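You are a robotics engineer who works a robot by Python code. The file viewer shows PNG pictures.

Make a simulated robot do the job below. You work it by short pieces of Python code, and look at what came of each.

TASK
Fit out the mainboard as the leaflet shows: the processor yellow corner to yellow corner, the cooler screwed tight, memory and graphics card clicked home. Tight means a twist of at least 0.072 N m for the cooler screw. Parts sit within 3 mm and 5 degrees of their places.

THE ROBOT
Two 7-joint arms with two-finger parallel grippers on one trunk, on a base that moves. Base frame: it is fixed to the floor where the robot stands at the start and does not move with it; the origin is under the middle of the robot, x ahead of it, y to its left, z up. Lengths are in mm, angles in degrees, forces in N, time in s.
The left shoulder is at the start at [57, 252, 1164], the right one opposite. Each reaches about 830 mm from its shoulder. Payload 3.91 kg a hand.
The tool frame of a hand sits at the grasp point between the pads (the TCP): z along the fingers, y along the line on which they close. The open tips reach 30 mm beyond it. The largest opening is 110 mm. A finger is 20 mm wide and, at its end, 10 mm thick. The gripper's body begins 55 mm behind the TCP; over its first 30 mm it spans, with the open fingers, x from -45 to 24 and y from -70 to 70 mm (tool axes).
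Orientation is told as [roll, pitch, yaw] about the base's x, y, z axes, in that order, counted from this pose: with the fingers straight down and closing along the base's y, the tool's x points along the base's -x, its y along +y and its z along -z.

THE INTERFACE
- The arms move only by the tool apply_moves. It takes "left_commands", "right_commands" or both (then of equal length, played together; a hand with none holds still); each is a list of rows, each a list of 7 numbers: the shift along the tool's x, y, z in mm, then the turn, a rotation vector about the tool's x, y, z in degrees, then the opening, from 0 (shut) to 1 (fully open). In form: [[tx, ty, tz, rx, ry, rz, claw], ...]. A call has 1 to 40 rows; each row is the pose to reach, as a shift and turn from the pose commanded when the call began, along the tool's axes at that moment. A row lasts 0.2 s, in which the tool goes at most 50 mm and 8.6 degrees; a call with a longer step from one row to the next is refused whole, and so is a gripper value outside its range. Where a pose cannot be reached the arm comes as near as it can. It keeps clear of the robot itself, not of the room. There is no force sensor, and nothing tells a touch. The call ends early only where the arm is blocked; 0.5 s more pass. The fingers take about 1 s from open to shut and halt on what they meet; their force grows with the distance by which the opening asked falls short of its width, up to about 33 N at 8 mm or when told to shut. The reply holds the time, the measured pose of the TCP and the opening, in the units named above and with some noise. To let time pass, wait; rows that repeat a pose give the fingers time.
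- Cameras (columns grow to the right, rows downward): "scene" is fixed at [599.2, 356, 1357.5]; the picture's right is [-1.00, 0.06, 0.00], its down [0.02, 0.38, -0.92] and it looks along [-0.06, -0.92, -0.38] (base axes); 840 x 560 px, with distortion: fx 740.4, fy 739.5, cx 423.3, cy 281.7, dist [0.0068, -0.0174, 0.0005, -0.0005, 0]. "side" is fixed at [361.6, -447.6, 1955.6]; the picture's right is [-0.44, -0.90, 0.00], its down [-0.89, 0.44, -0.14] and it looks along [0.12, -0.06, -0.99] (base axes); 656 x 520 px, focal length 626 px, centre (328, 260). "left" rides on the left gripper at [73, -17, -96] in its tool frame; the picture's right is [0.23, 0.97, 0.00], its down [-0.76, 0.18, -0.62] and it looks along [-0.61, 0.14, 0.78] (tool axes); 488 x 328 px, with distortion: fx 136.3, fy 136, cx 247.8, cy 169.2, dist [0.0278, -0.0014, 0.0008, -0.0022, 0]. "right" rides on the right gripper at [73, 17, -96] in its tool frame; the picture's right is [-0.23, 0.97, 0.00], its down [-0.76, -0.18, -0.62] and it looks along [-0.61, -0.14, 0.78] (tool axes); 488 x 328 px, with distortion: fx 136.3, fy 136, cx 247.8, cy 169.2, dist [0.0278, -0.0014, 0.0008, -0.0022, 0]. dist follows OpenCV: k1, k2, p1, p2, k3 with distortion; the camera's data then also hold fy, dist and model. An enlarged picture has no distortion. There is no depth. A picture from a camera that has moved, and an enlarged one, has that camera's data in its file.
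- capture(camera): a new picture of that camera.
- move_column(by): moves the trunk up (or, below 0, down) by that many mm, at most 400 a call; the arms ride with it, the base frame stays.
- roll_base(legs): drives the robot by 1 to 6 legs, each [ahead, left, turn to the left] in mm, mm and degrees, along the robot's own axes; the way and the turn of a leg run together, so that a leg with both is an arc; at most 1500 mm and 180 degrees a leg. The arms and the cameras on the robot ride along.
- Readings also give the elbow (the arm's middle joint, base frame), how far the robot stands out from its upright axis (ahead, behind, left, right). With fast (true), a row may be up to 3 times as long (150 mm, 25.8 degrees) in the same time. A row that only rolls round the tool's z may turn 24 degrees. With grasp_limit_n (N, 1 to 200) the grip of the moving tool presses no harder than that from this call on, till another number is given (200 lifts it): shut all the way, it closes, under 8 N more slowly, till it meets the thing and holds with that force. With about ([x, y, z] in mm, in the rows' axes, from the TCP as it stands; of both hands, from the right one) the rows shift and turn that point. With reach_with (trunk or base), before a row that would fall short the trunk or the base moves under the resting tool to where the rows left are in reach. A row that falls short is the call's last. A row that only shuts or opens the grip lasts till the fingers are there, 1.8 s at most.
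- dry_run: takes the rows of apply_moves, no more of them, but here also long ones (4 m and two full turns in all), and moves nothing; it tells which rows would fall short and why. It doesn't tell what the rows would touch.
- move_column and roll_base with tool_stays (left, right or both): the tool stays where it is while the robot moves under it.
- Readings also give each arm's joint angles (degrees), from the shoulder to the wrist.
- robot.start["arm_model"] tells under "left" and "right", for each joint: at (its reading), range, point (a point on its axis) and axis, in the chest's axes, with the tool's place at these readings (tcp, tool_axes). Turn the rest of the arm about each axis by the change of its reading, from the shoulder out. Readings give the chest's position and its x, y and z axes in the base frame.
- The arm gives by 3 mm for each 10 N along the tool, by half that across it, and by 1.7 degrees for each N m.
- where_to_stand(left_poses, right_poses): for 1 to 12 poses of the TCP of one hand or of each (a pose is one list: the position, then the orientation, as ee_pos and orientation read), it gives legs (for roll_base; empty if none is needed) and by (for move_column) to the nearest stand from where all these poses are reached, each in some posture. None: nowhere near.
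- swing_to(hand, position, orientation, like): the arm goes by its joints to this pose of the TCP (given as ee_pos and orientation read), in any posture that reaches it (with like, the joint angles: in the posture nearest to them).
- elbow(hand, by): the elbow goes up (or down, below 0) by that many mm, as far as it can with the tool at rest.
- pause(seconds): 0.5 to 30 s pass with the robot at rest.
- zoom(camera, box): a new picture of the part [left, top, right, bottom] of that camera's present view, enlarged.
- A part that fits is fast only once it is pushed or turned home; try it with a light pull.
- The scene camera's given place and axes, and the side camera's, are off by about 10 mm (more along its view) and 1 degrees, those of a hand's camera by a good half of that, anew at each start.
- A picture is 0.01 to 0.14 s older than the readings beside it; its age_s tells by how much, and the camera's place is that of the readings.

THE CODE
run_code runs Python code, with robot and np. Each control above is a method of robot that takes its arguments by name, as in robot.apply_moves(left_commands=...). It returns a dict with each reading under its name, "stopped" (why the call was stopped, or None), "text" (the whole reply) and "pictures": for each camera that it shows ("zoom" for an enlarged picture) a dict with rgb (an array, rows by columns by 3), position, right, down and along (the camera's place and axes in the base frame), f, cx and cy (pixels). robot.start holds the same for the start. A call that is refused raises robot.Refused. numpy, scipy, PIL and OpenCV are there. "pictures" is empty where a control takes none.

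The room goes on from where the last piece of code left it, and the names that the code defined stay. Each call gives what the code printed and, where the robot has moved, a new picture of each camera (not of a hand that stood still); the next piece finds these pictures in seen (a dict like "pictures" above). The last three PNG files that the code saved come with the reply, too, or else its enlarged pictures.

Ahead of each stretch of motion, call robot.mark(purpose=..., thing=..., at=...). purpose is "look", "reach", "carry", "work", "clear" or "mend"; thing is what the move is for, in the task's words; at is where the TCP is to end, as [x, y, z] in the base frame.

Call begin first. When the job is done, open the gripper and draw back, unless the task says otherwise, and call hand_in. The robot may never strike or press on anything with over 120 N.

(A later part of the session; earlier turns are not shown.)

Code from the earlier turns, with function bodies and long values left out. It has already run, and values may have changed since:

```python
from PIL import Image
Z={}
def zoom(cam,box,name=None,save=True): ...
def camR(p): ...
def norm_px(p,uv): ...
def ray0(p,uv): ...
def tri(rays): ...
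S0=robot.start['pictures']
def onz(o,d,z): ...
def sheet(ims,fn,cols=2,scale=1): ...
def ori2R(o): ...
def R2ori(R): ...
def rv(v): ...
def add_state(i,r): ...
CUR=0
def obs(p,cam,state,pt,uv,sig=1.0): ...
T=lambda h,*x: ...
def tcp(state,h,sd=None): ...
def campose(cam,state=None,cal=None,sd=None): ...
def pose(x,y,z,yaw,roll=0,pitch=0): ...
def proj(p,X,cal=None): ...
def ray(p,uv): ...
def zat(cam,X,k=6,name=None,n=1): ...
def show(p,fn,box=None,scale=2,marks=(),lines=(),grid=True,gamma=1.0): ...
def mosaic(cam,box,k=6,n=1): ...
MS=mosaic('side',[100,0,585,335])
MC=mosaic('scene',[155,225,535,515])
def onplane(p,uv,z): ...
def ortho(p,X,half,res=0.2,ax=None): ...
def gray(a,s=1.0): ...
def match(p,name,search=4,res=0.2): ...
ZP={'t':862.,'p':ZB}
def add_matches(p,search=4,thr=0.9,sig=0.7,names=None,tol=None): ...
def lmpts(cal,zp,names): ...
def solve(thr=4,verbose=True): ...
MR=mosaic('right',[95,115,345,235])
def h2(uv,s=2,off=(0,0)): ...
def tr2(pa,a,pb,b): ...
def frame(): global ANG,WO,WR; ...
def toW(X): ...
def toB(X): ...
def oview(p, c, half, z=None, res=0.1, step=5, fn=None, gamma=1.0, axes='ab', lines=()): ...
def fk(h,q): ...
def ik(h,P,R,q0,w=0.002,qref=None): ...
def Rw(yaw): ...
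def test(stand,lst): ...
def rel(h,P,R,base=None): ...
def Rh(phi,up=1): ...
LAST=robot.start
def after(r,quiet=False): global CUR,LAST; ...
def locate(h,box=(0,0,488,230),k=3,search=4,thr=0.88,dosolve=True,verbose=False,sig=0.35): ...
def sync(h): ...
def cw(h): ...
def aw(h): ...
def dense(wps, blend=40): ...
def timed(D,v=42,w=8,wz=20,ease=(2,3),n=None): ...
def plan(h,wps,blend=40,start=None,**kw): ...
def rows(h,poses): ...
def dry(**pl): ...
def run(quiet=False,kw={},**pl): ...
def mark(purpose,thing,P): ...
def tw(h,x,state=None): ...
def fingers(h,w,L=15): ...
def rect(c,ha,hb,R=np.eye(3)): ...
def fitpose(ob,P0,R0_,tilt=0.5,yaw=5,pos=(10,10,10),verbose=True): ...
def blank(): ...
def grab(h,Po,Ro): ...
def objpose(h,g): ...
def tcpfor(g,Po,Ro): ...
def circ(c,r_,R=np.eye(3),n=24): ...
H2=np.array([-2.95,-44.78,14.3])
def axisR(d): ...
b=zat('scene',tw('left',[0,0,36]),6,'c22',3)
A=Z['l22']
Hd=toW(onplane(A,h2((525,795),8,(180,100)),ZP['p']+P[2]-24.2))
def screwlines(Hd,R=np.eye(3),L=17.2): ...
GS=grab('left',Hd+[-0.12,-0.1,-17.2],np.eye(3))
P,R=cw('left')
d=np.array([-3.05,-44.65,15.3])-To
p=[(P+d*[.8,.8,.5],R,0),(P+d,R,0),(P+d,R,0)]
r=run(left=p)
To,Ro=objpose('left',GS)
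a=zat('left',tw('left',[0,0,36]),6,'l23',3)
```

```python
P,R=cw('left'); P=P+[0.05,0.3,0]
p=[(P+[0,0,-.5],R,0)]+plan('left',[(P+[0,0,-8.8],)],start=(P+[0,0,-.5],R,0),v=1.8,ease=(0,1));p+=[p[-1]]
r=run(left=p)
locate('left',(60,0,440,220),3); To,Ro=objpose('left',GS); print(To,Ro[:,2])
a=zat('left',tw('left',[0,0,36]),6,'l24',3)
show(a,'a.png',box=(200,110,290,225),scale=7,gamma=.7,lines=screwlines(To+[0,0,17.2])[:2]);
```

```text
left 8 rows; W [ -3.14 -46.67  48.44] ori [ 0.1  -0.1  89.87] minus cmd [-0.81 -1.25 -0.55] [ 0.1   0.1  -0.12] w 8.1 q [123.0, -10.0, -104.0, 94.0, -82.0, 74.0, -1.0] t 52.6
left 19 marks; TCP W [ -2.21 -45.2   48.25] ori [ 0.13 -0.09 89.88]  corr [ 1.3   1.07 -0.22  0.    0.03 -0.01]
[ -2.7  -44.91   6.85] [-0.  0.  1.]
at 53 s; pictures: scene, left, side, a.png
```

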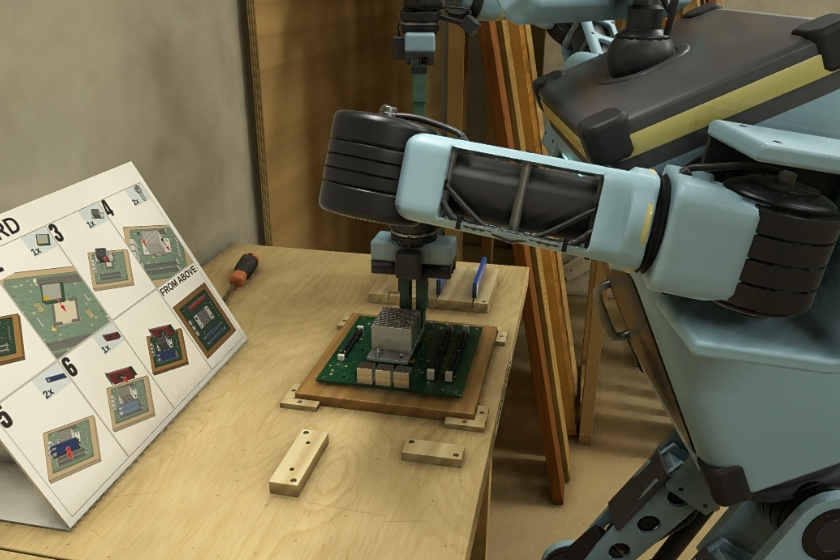

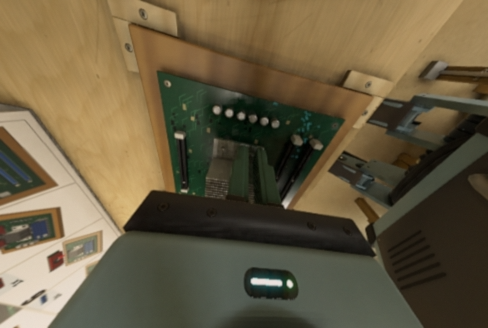

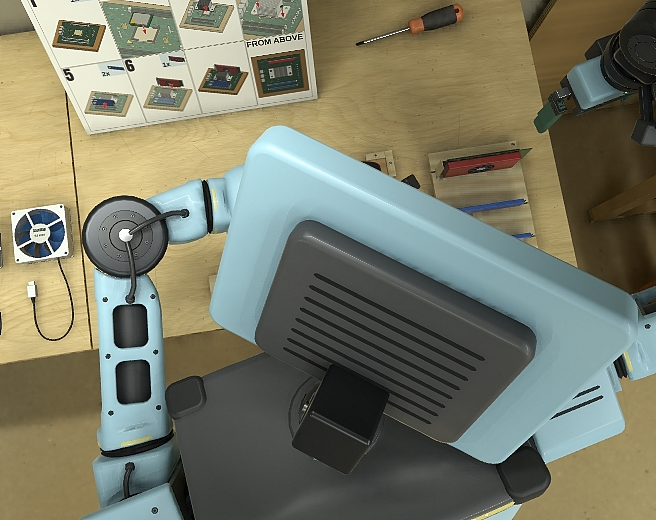

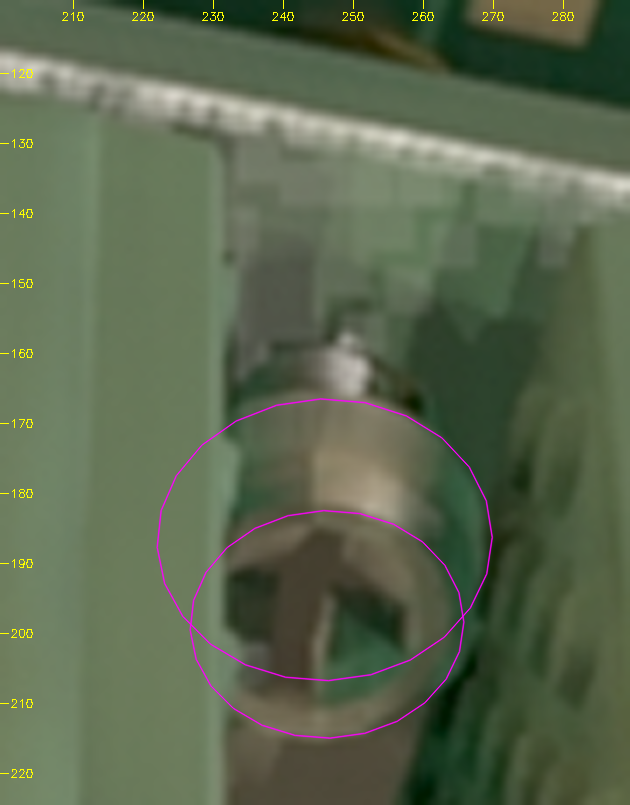

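```python
a=show(MS,None,box=(1500,0,2220,320),scale=2)
uv=proj(MR,toB([345,-200,-10]));print(uv)
b=show(MR,None,box=(uv[0]-150,uv[1]-50,uv[0]+150,uv[1]+50),scale=4.8)
c=show(MC,None,box=(380,140,680,480),scale=2.5)
sheet([a,b],'a.png',1);Image.fromarray(c).save('b.png')
rz=zat('right',toB([350,-220,-10]),6,'r_drv',2); show(rz,'c.png',scale=3);
```

```text
[579.8  614.44]
at 53 s; pictures: a.png, b.png, c.png
```

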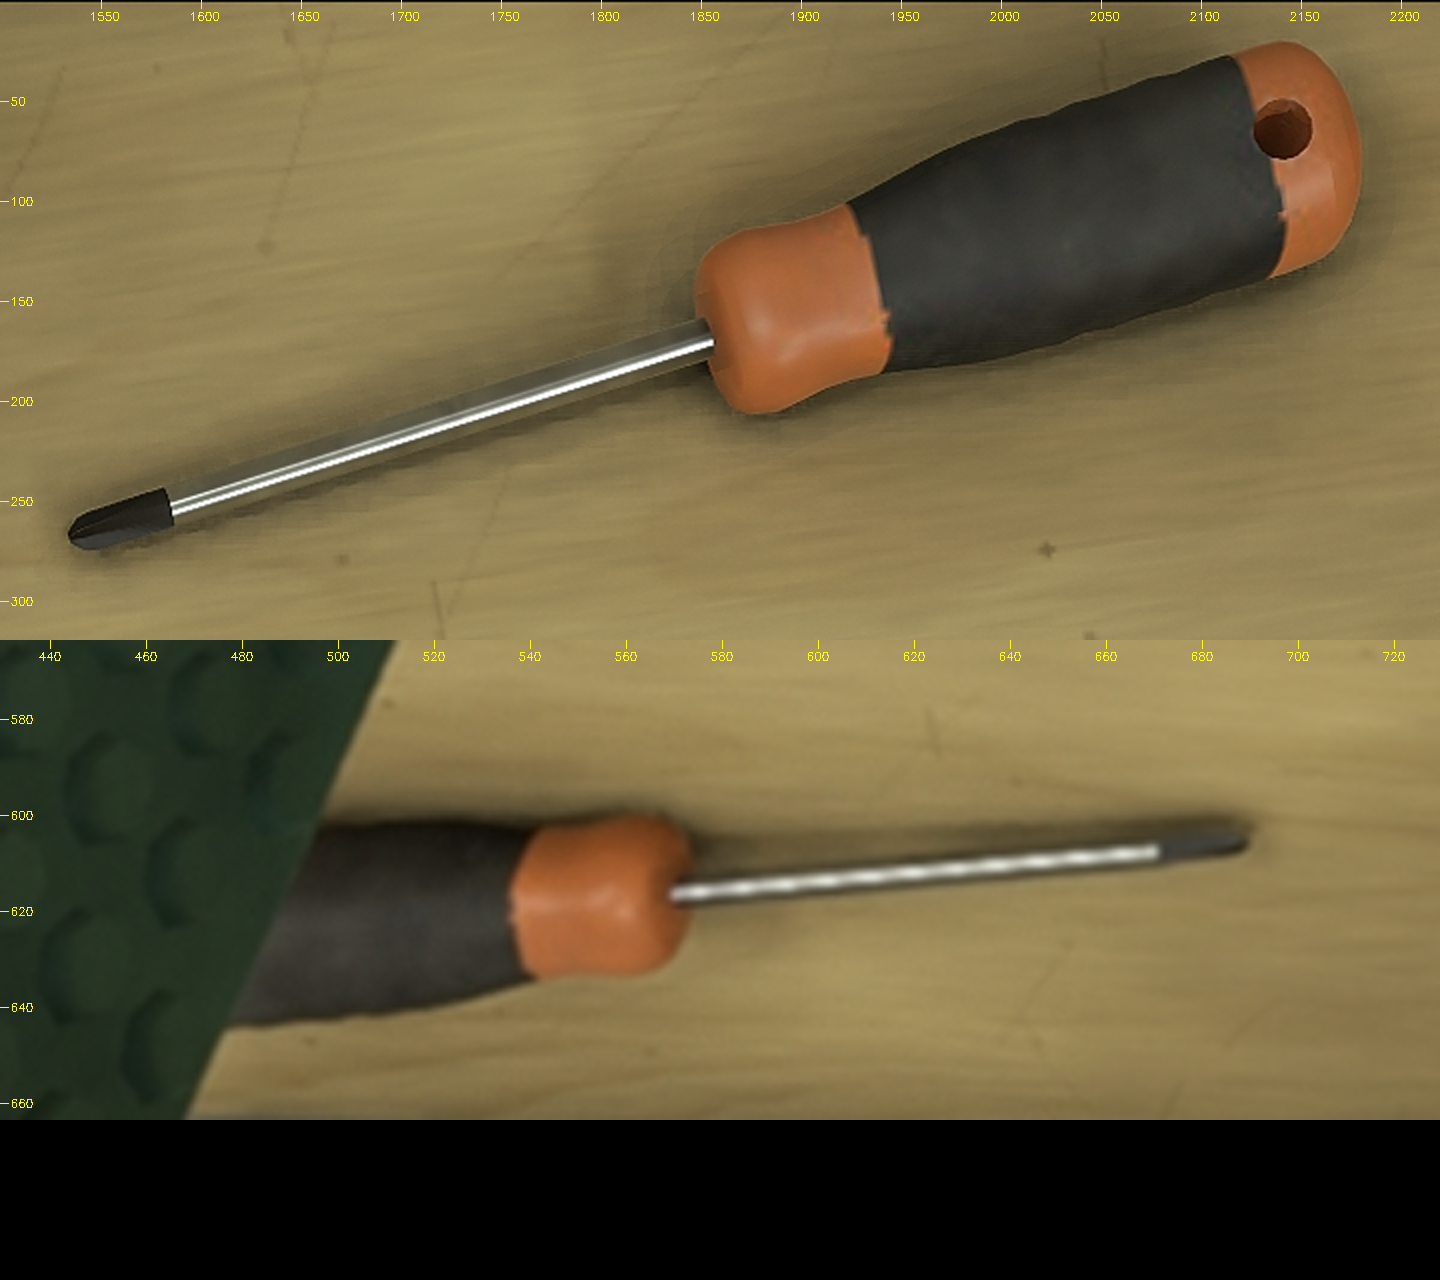

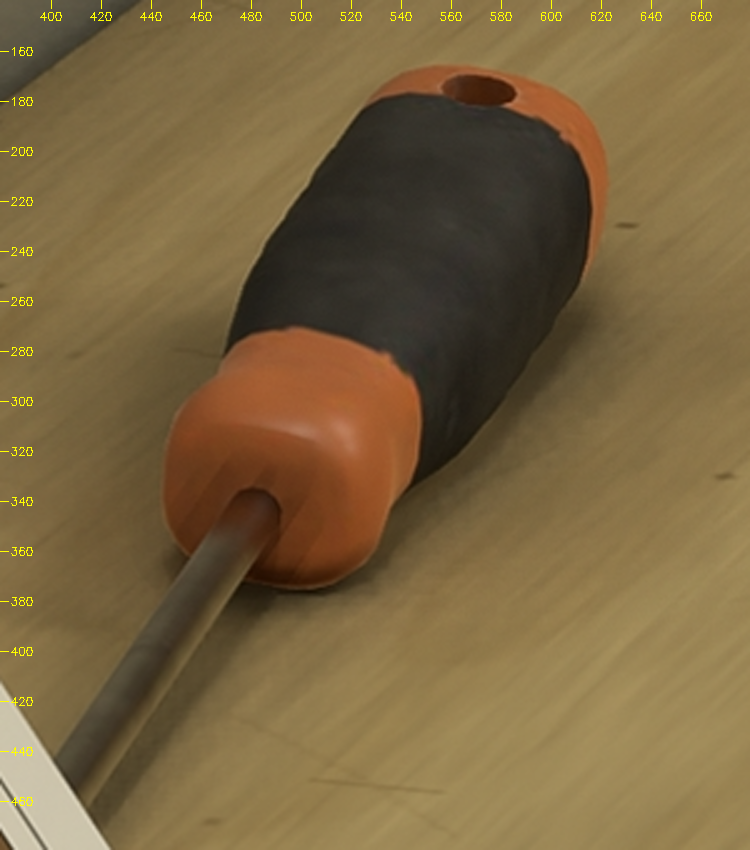

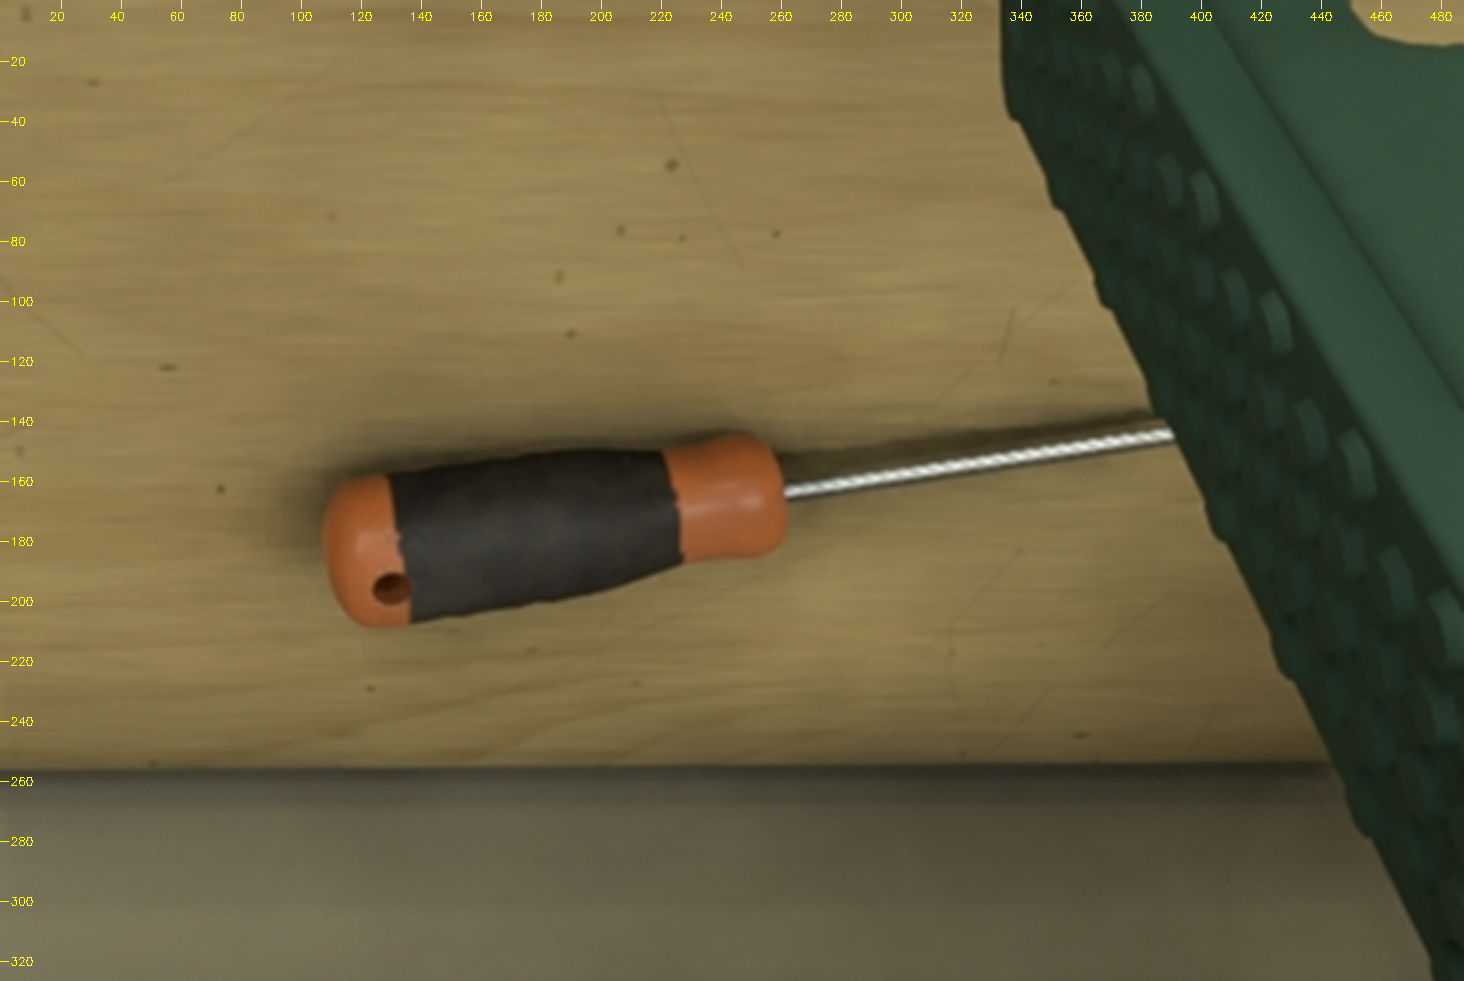

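```python
o=(1500,0); uv=proj(MR,toB([345,-200,-10])); o2=(int(round(uv[0]-150)),int(round(uv[1]-50))); oc=(380,140)
tipW=tr2(MS,h2((68,535),2,o),MR,h2((1249,844-640),4.8,o2));print(toW(tipW[0]),tipW[1])
X=tri([ray(MS,h2((711,338),2,o)),ray(MC,h2((257,517),2.5,oc)),ray(MR,h2((672,895-640),4.8,o2))]);print('collar',toW(X[0]),X[1]); colW=toW(X[0])
X=tri([ray(MS,h2((1283,129),2,o)),ray(MC,h2((479,91),2.5,oc)),ray(rz,h2((392,588),3))]);print('hole',toW(X[0]),X[1])
X=tri([ray(MS,h2((169,506),2,o)),ray(MR,h2((1160,852-640),4.8,o2))]);print('black',toW(X[0]),X[1])
for uv in((100,768),(1300,762)): print('edge',toW(onplane(rz,h2(uv,3),ZP['t'])))
print(toW(onplane(MC,h2((285,67),.6),ZP['t'])))
# handle profile from the side mosaic
for u1,u2 in (((745,229),(765,414)),((790,222),(835,387)),((848,203),(886,372)),((950,148),(1010,355)),((1080,101),(1140,313)),((1228,56),(1268,278)),((1290,42),(1330,250))):
    A=toW(onplane(MS,h2(u1,2,o),ZP['p']-8));B=toW(onplane(MS,h2(u2,2,o),ZP['p']-8)); print((A+B)/2,np.linalg.norm(A-B))
print(toW(onplane(MS,h2((1359,145),2,o),ZP['p']-8)))
pr=dict(S0['right']);pr['cam']='right';pr['state']=CUR
w=robot.zoom(camera='right',box=[170,140,330,250])['pictures']['zoom'];w=dict(w);w.update(cam='right',state=CUR);show(w,'a.png',scale=2.5,gamma=.7)
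w2=robot.zoom(camera='scene',box=[130,100,410,290])['pictures']['zoom'];w2=dict(w2);w2.update(cam='scene',state=CUR);show(w2,'b.png',scale=1.5,gamma=.7);
```

```text
[ 338.6  -107.8   -18.77] [np.float64(0.028724276846889336), np.float64(0.02872427684661788)]
collar [ 352.78 -210.1   -13.06] [np.float64(0.42581826104084924), np.float64(0.6298823001242095), np.float64(0.9792728187300945)]
hole [ 362.07 -296.58    7.02] [np.float64(0.2134419367901119), np.float64(0.16325838480053192), np.float64(0.3503344619369424)]
black [ 340.24 -123.62  -17.38] [np.float64(0.054352207472465254), np.float64(0.05435220747258667)]
edge [ 457.15 -363.45  -24.04]
edge [457.56 -60.69 -24.04]
[ 457.8  -426.11  -24.04]
[ 351.57 -215.69   -8.  ] 30.256194150839107
[ 352.97 -224.86   -8.  ] 27.638432174915835
[ 354.44 -233.59   -8.  ] 28.068855888343204
[ 357.62 -251.72   -8.  ] 34.85124155365214
[ 361.78 -272.72   -8.  ] 35.68672085324903
[ 365.04 -294.83   -8.  ] 36.77386727029352
[ 366.99 -304.87   -8.  ] 34.534085671570644
[ 365.97 -312.34   -8.  ]
at 53 s; pictures: a.png, b.png
```

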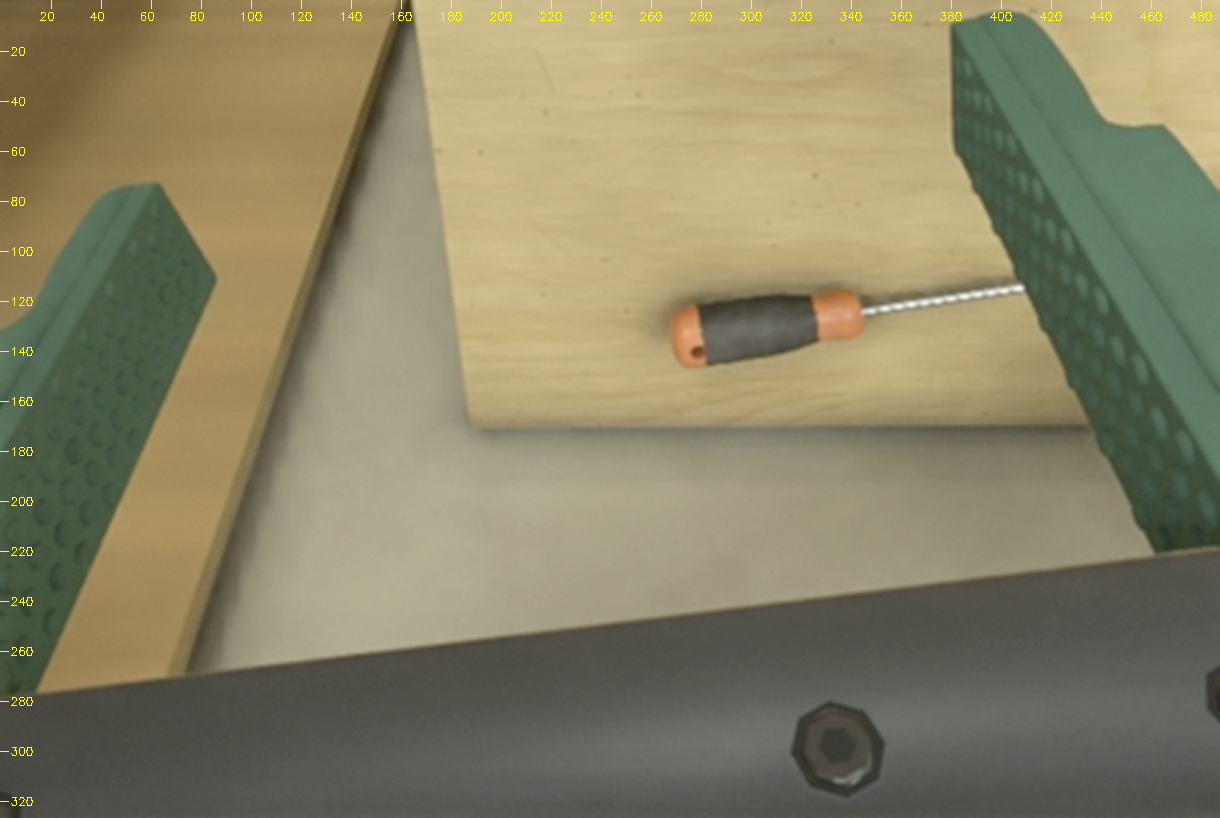

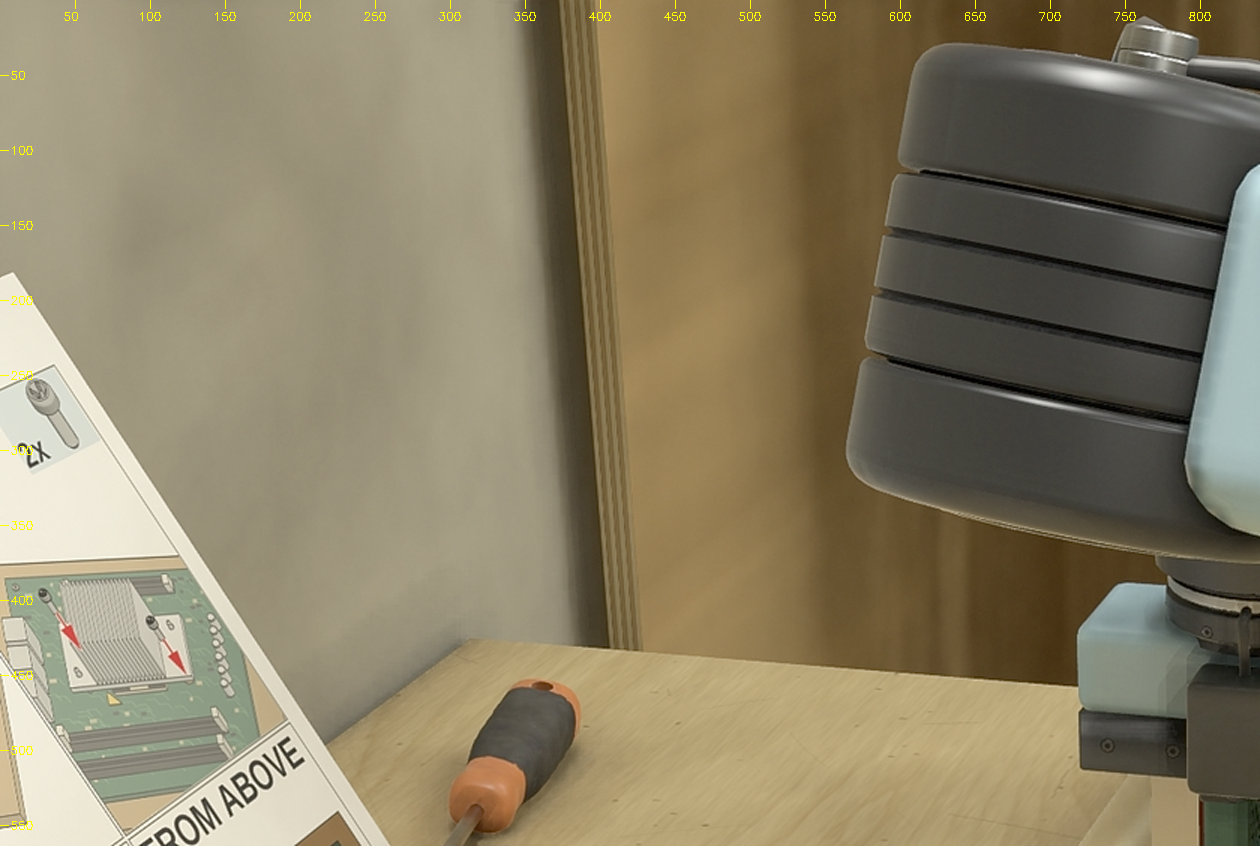

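```python
def chestW():
    return toW(LAST['chest position']),WR.T@np.array(LAST['chest axes']).T
def ikw(h,P,R,q0=None,**k):
    Pc,Rc=chestW(); u,s,vt=np.linalg.svd(Rc);Rc=u@vt
    q,e,mg=ik(h,Rc.T@(np.array(P)-Pc),Rc.T@R,np.array(LAST[h+'_joint angles']) if q0 is None else np.array(q0,float),**k)
    return q,e,mg,Pc+Rc@fk(h,q)[2][3]
for a_,b_ in ((60,-20),(90,-20),(90,20),(120,20),(120,-30),(100,60)):
    q,e,mg,el=ikw('left',(a_,b_,270),Rw(90)); print((a_,b_),'L',round(e,1),np.round(q),round(mg.min()))
    for phi in (50,70,90):
        q,e,mg,el=ikw('right',(a_,b_,205),Rh(phi),q0=[80,60,-70,120,120,0,120]); print('    R',phi,round(e,1),np.round(q),round(mg.min()),np.round(el))
# plywood sheet edge
o1,d1=ray(w,h2((400,0),2.5));o2,d2=ray(w,h2((185,672),2.5)); n=np.cross(d1,d2)
for uv in((590,0),(628,640)):
    o_,d_=ray(w2,h2(uv,1.5)); print('ply',toW(o_+d_*((o1-o_)@n)/(d_@n)))
```

```text
(60, -20) L 0.1 [142.  -8. -91.  74. -63.  93. -20.] 15
    R 50 32.0 [101.  66. -98. 144. 146.  39. 105.] 0 [ -42. -473.  236.]
    R 70 0.1 [104.  72. -96. 142. 136.  15. 120.] 2 [ -70. -497.  252.]
    R 90 0.0 [ 48.  54. -26. 130. 119. -35. 132.] 14 [ -98. -453.   99.]
(90, -20) L 0.1 [141. -10. -92.  66. -63.  95. -26.] 13
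    R 50 9.0 [ 106.   65. -101.  144.  154.   42.  102.] 0 [ -37. -471.  250.]
    R 70 0.1 [100.  71. -90. 136. 131.  11. 126.] 8 [ -64. -492.  244.]
    R 90 0.0 [ 49.  48. -23. 123. 117. -42. 132.] 21 [ -87. -430.   82.]
(90, 20) L 0.0 [141.  -3. -93.  73. -63.  94. -26.] 20
    R 50 0.1 [ 108.   55. -101.  144.  159.   52.   98.] 0 [   2. -429.  248.]
    R 70 0.1 [ 110.   62. -102.  135.  139.   19.  120.] 9 [ -23. -458.  260.]
    R 90 0.0 [ 61.  50. -39. 123. 117. -31. 133.] 21 [ -55. -425.  108.]
(120, 20) L 0.1 [140.  -7. -94.  63. -64.  95. -32.] 16
    R 50 0.1 [ 110.   56. -102.  138.  158.   47.  102.] 6 [   2. -430.  258.]
    R 70 0.1 [107.  61. -97. 129. 135.  14. 125.] 15 [ -20. -454.  252.]
    R 90 0.0 [ 59.  43. -32. 116. 115. -40. 132.] 28 [ -50. -398.   86.]
(120, -30) L 0.1 [140. -16. -93.  53. -64.  97. -32.] 7
    R 50 0.1 [ 109.   67. -102.  141.  155.   39.  104.] 3 [ -43. -477.  258.]
    R 70 0.1 [ 86.  70. -74. 131. 125.   2. 131.] 13 [ -69. -491.  220.]
    R 90 0.0 [ 50.  43. -18. 117. 116. -50. 131.] 27 [ -81. -408.   65.]
(100, 60) L 0.0 [141.   2. -94.  76. -64.  94. -29.] 21
    R 50 0.1 [ 107.   47. -100.  139.  162.   55.   97.] 2 [  30. -387.  244.]
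    R 70 0.1 [ 114.   53. -105.  131.  143.   24.  119.] 13 [  11. -419.  269.]
    R 90 0.0 [ 72.  47. -52. 119. 117. -25. 133.] 25 [ -22. -403.  128.]
ply [ 426.95 -539.84  248.06]
ply [ 435.14 -546.44  -64.09]
at 53 s; pictures: none, as the robot has not moved
```

```python
P,R=cw('left')
mark('clear','cooler screw',P+[0,0,40])
r=run(left=[(P,R,16/110)],quiet=True)
locate('right',(200,0,488,200),4)
sync('right')
HO=np.array([90.,10,205]); DY=97.7
pl=plan('left',[([P[0],P[1]-2,112],Rw(90),18/110),(HO+[0,0,135],Rw(90),52/110)],blend=[20],ease=(2,3))
GD=np.array([354.6,-229.,9.5])
pr_=plan('right',[([335,-235,130],Rw(DY),50/110),(GD+[0,0,30],),],blend=[70],wz=8,ease=(2,3))
print(len(pl),len(pr_)); n=max(len(pl),len(pr_)); dry(left=pl+[pl[-1]]*(n-len(pl)),right=pr_+[pr_[-1]]*(n-len(pr_)))
```

```text
right 55 marks; TCP W [  57.62 -352.71  298.44] ori [ 0.   -0.07 12.29]  corr [ 0.21  0.09 -0.05 -0.   -0.07 -0.  ]
10 15
dry: every row is in reach
at 53 s; pictures: scene, left, side, 518_zoom.png, 519_zoom.png, 520_zoom.png
```

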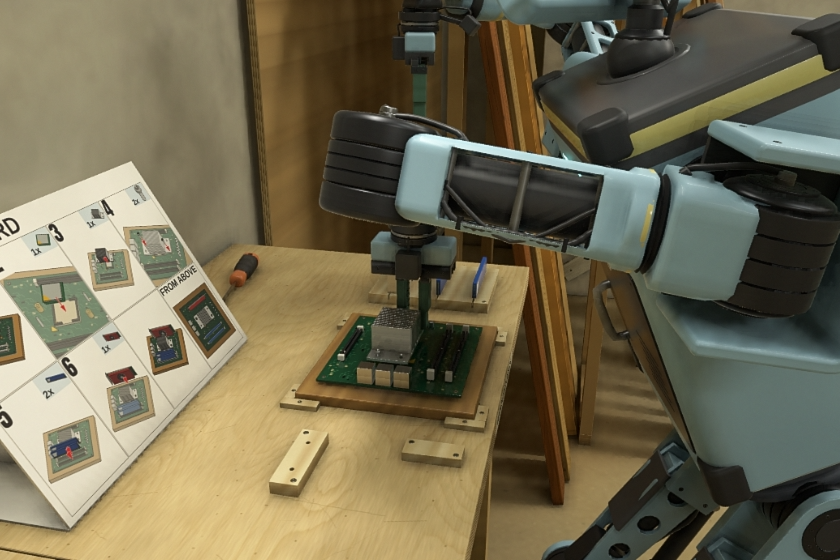

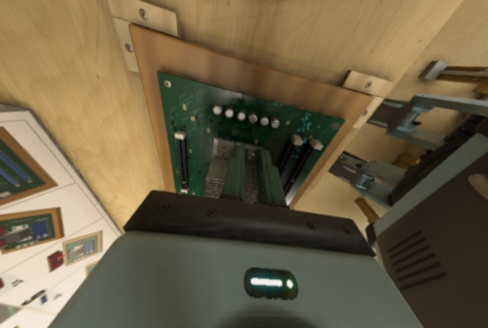

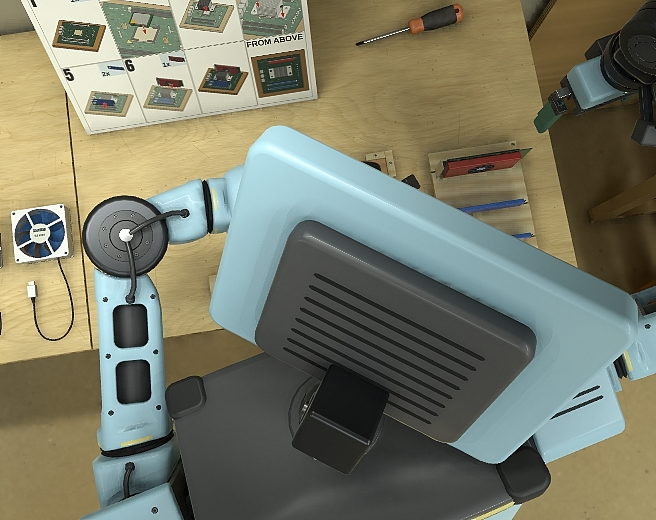

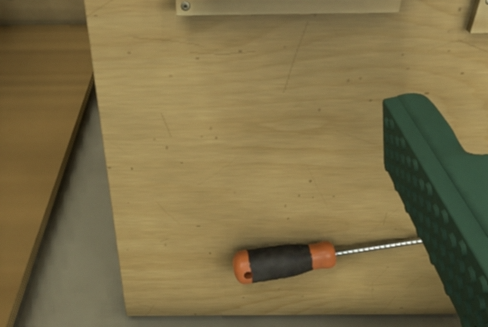

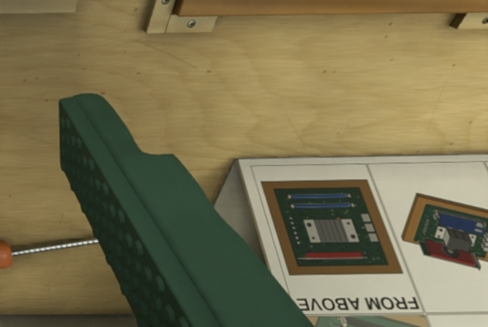

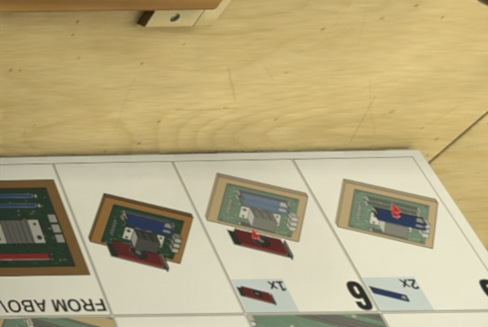

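```python
pr_=plan('right',[([348,-231,120],Rw(DY),50/110),(GD+[0,0,2.5],),],blend=[60],wz=8,ease=(2,4))
n=len(pr_); pl=plan('left',[([P[0],P[1]-2,112],Rw(90),18/110),(HO+[0,0,135],Rw(90),52/110)],blend=[20],ease=(3,3),n=n)
mark('reach','screwdriver',GD)
r=run(left=pl,right=pr_)
locate('right',(60,0,488,220),3,thr=.85)
a=zat('right',tw('right',[0,0,25]),3,'r25',1); b=zat('scene',toB(GD),6,'c25',1)
L=fingers('right',50)
show(a,'a.png',scale=2,gamma=.7,lines=L);show(b,'b.png',scale=1.5,gamma=.7,lines=L);
```

```text
left 16 rows; W [ 88.5    7.75 339.59] ori [-0.1   0.   89.79] minus cmd [-1.5  -2.25 -0.41] [-0.   -0.1  -0.21] w 51.1 q [144.0, -8.0, -85.0, 62.0, -64.0, 104.0, -29.0] t 57.0
right 16 rows; W [ 353.16 -231.25   20.89] ori [ 0.    0.   97.59] minus cmd [-1.44 -2.25  8.89] [ 0.    0.   -0.11] w 49.9 q [-66.0, 147.0, 73.0, 44.0, 102.0, -78.0, -76.0] t 57.0
t: 57.0
left_ee_pos: [625.7, -553.7, 1222.9]
left_orientation: [-0.1, 0.0, 72.3]
left_gripper_width: 51.1
left_joint angles: [144.2, -7.9, -85.1, 61.5, -63.7, 103.9, -28.6]
left_elbow: [543.0, -268.1, 1326.0]
right_ee_pos: [806.3, -861.2, 904.2]
right_orientation: [0.0, 0.0, 80.1]
right_gripper_width: 49.9
right_joint angles: [-65.9, 146.6, 72.7, 44.4, 102.5, -77.7, -75.6]
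right_elbow: [504.4, -855.8, 1154.1]
right hand out of reach, approached as far as the arm can: row 16 (row 16: joint 1, 2 at its end (1 is at the shoulder); short by 9.0 mm and 0.0 degrees)
left joints allow a turn about the tool's z of: [140.0, -210.0]
right joints allow a turn about the tool's z of: [240.0, -90.0]
trunk travel left (down, up): [-425.0, 89.0]
robot x, y, heading: [194.3, -413.0, -5.2]
stands out: [711.0, 281.0, 314.0, 489.0]
chest position: [229.6, -416.5, 1170.4]
chest axes: [[0.9078, -0.0822, -0.4112], [0.0902, 0.9959, 0.0001], [0.4095, -0.0371, 0.9115]]
right 18 marks; TCP W [ 353.53 -230.93   20.5 ] ori [-0.01 -0.02 97.53]  corr [ 0.36  0.13 -0.33  0.02 -0.01 -0.07]
at 57 s; pictures: scene, right, left, side, a.png, b.png
```

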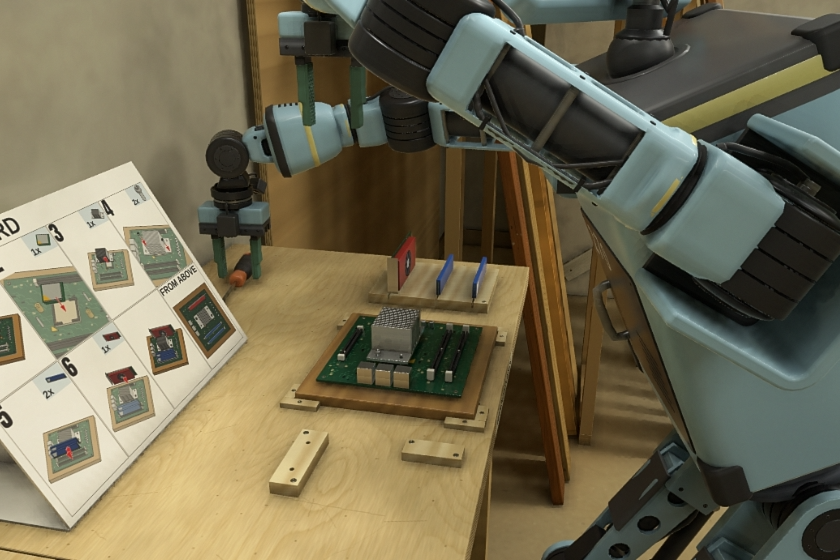

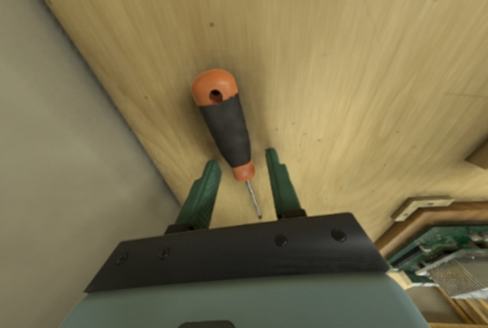

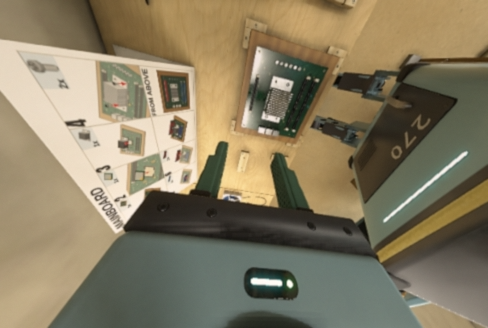

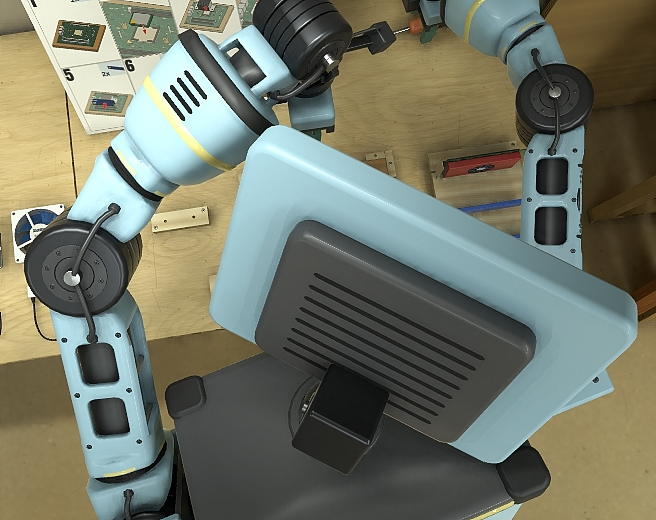

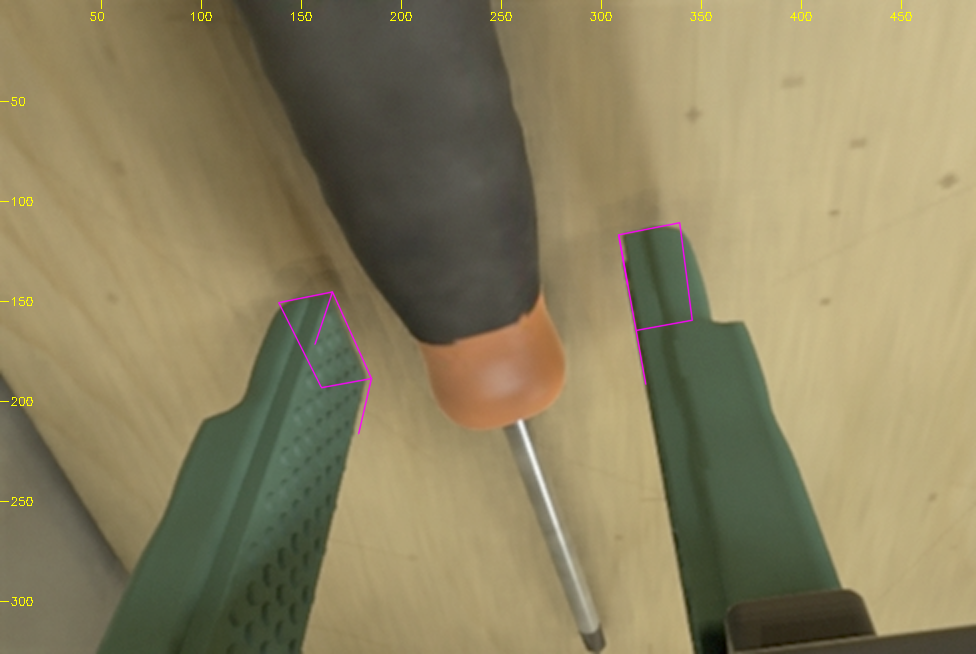

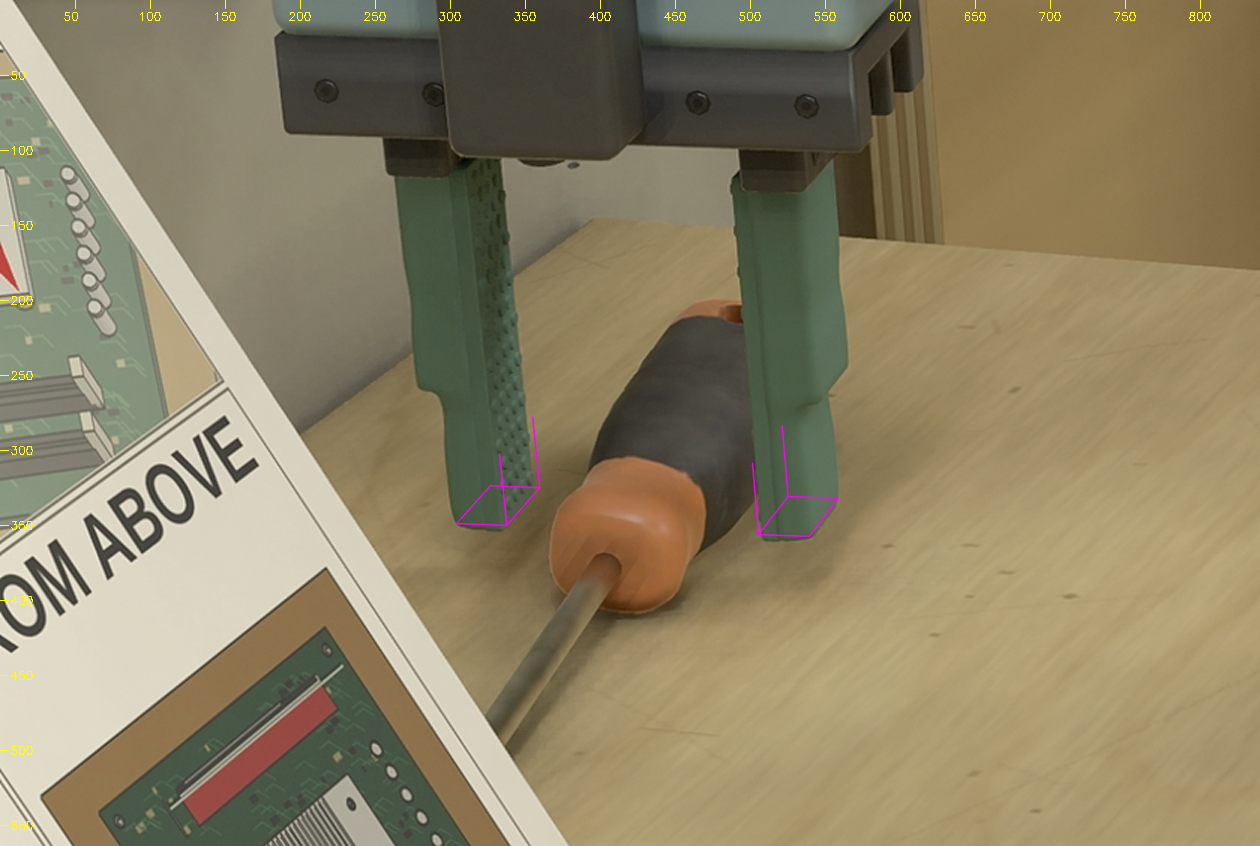

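```python
sync('right')
dry(right=[(GD,Rw(DY),50/110)])
def hopath(start,mid,phi_mid,phi,HO):
    return plan('right',[(start[0]+[-15,-5,90],),(mid,Rh(phi_mid)),(HO,Rh(phi))],start=start,blend=[50,80],wz=8,ease=(2,3))
for mid,pm,phi in (((220,-150,205),45,90),((220,-150,205),45,75),((200,-200,215),60,90),((160,-200,205),80,90)):
    p=hopath(cw('right')+(50/110,),np.array(mid,float),pm,phi,HO); print(mid,pm,phi,len(p)); dry(right=p)
```

```text
dry: right hand would fall short: row 1 (row 1: joint 1, 2 at its end (1 is at the shoulder); short by 6.0 mm and 0.0 degrees; another posture of the arm reaches the last pose; with reach_with the robot looks for a place from which the rows are in reach)
(220, -150, 205) 45 90 28
dry: every row is in reach
(220, -150, 205) 45 75 27
dry: every row is in reach
(200, -200, 215) 60 90 29
dry: right hand would fall short: row 20 (row 20: joint 1 at its end (1 is at the shoulder); short by 8.0 mm and 6.0 degrees; another posture of the arm reaches the last pose; with reach_with the robot looks for a place from which the rows are in reach)
(160, -200, 205) 80 90 30
dry: right hand would fall short: row 18, 19, 20, 21, 22, 23, 24, 25, 26, 27, 28, 29, 30 (row 18: joint 7 at its end (1 is at the shoulder); short by 4.0 mm and 4.0 degrees; another posture of the arm reaches the last pose; with reach_with the robot looks for a place from which the rows are in reach)
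at 57 s; pictures: scene, side
```

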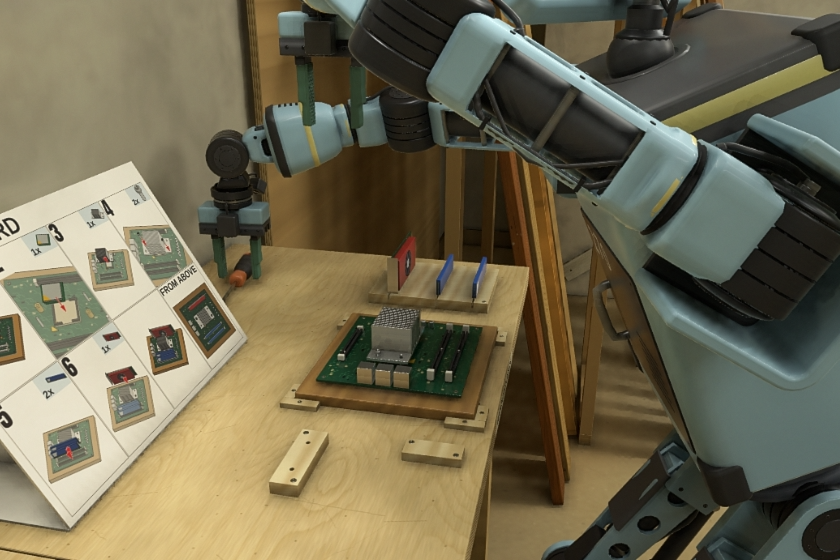

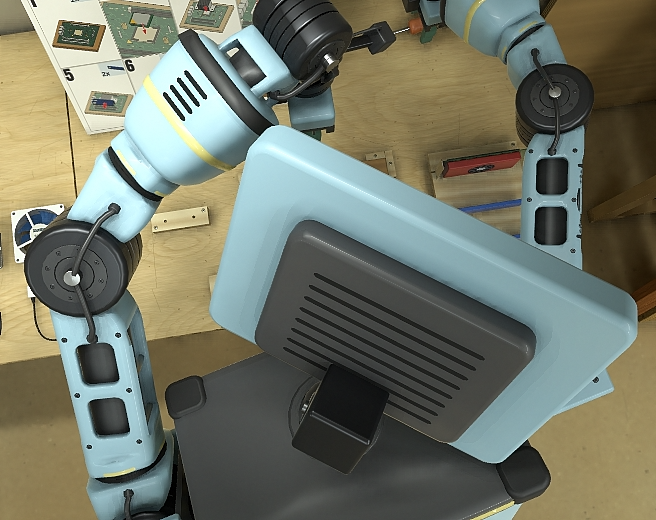

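```python
mark('reach','screwdriver',GD)
r=after(robot.move_column(by=-25,tool_stays='both')); print(r['chest axes'])
locate('right',(60,0,488,220),3,thr=.85); sync('right')
dry(right=[(GD,Rw(DY),50/110)]);blank()
```

```text
left W [ 89.77   9.14 340.52] ori [-0.1  0.  89.8] w 51.1 q [149.1, -9.0, -83.2, 58.1, -62.9, 106.9, -29.4]
right W [ 354.4  -230.89   19.72] ori [-0.1  0.  97.6] w 49.9 q [-60.0, 144.1, 72.6, 49.4, 102.1, -79.8, -73.2]
t 58.2 chest [237.8, -417.7, 1145.2]
[[0.8882, -0.0804, -0.4523], [0.0902, 0.9959, 0.0001], [0.4505, -0.0409, 0.8919]]
right 20 marks; TCP W [ 354.19 -230.81   21.17] ori [-0.05 -0.04 97.55]  corr [-0.16  0.14  1.3   0.05  0.04 -0.05]
dry: every row is in reach
at 58 s; pictures: scene, side, z.png
```

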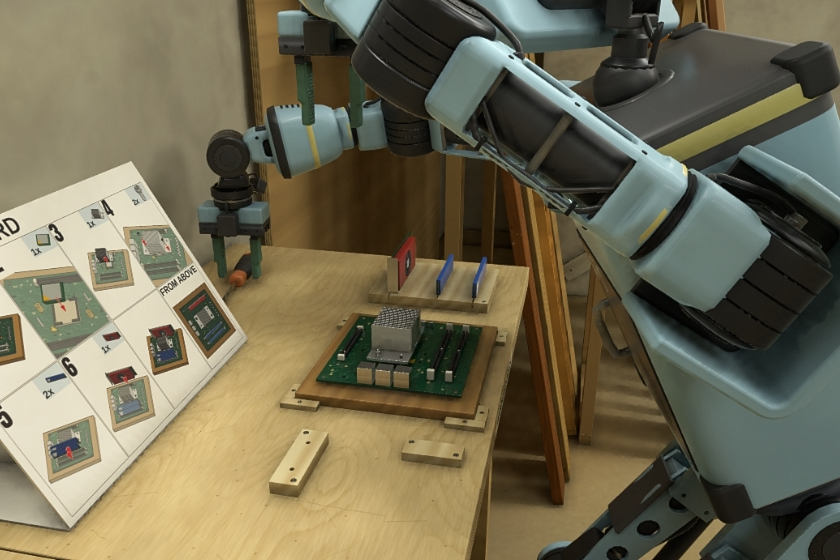

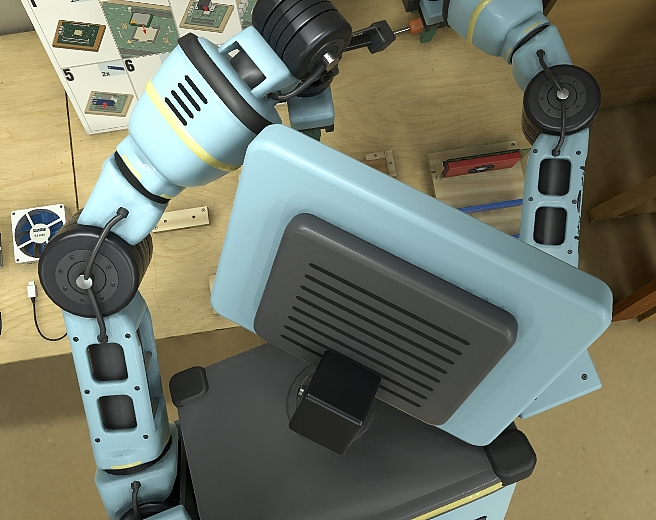

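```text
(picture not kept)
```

```python
GD=np.array([355.1,-229.,10.2])
p=plan('right',[(GD,Rw(DY),44/110)],v=7,ease=(1,1)); p+=[(GD,Rw(DY),0.0)]
r=run(right=p,kw=dict(grasp_limit_n=200))
locate('right',(60,0,488,220),3,thr=.85)
PICK=aw('right'); PICKCMD=cw('right')
a=zat('right',tw('right',[0,0,25]),2.2,'r26',2); b=zat('scene',toB(GD),6,'c26',1)
L=fingers('right',r['right_gripper_width'])
show(a,'a.png',scale=2.5,gamma=.7,lines=L);show(b,'b.png',box=(200,150,650,520),scale=2,gamma=.7,lines=L);
```

```text
right 4 rows; W [ 354.24 -229.79    9.37] ori [-0.1  0.  98.1] minus cmd [-0.86 -0.79 -0.83] [ 0.01 -0.1   0.4 ] w 27.0 q [-61.0, 145.0, 72.0, 48.0, 102.0, -79.0, -74.0] t 59.7
right 16 marks; TCP W [ 354.72 -229.52    9.23] ori [-0.07 -0.03 98.04]  corr [ 0.48  0.07 -0.12  0.03  0.02 -0.06]
at 60 s; pictures: scene, right, side, a.png, b.png
```

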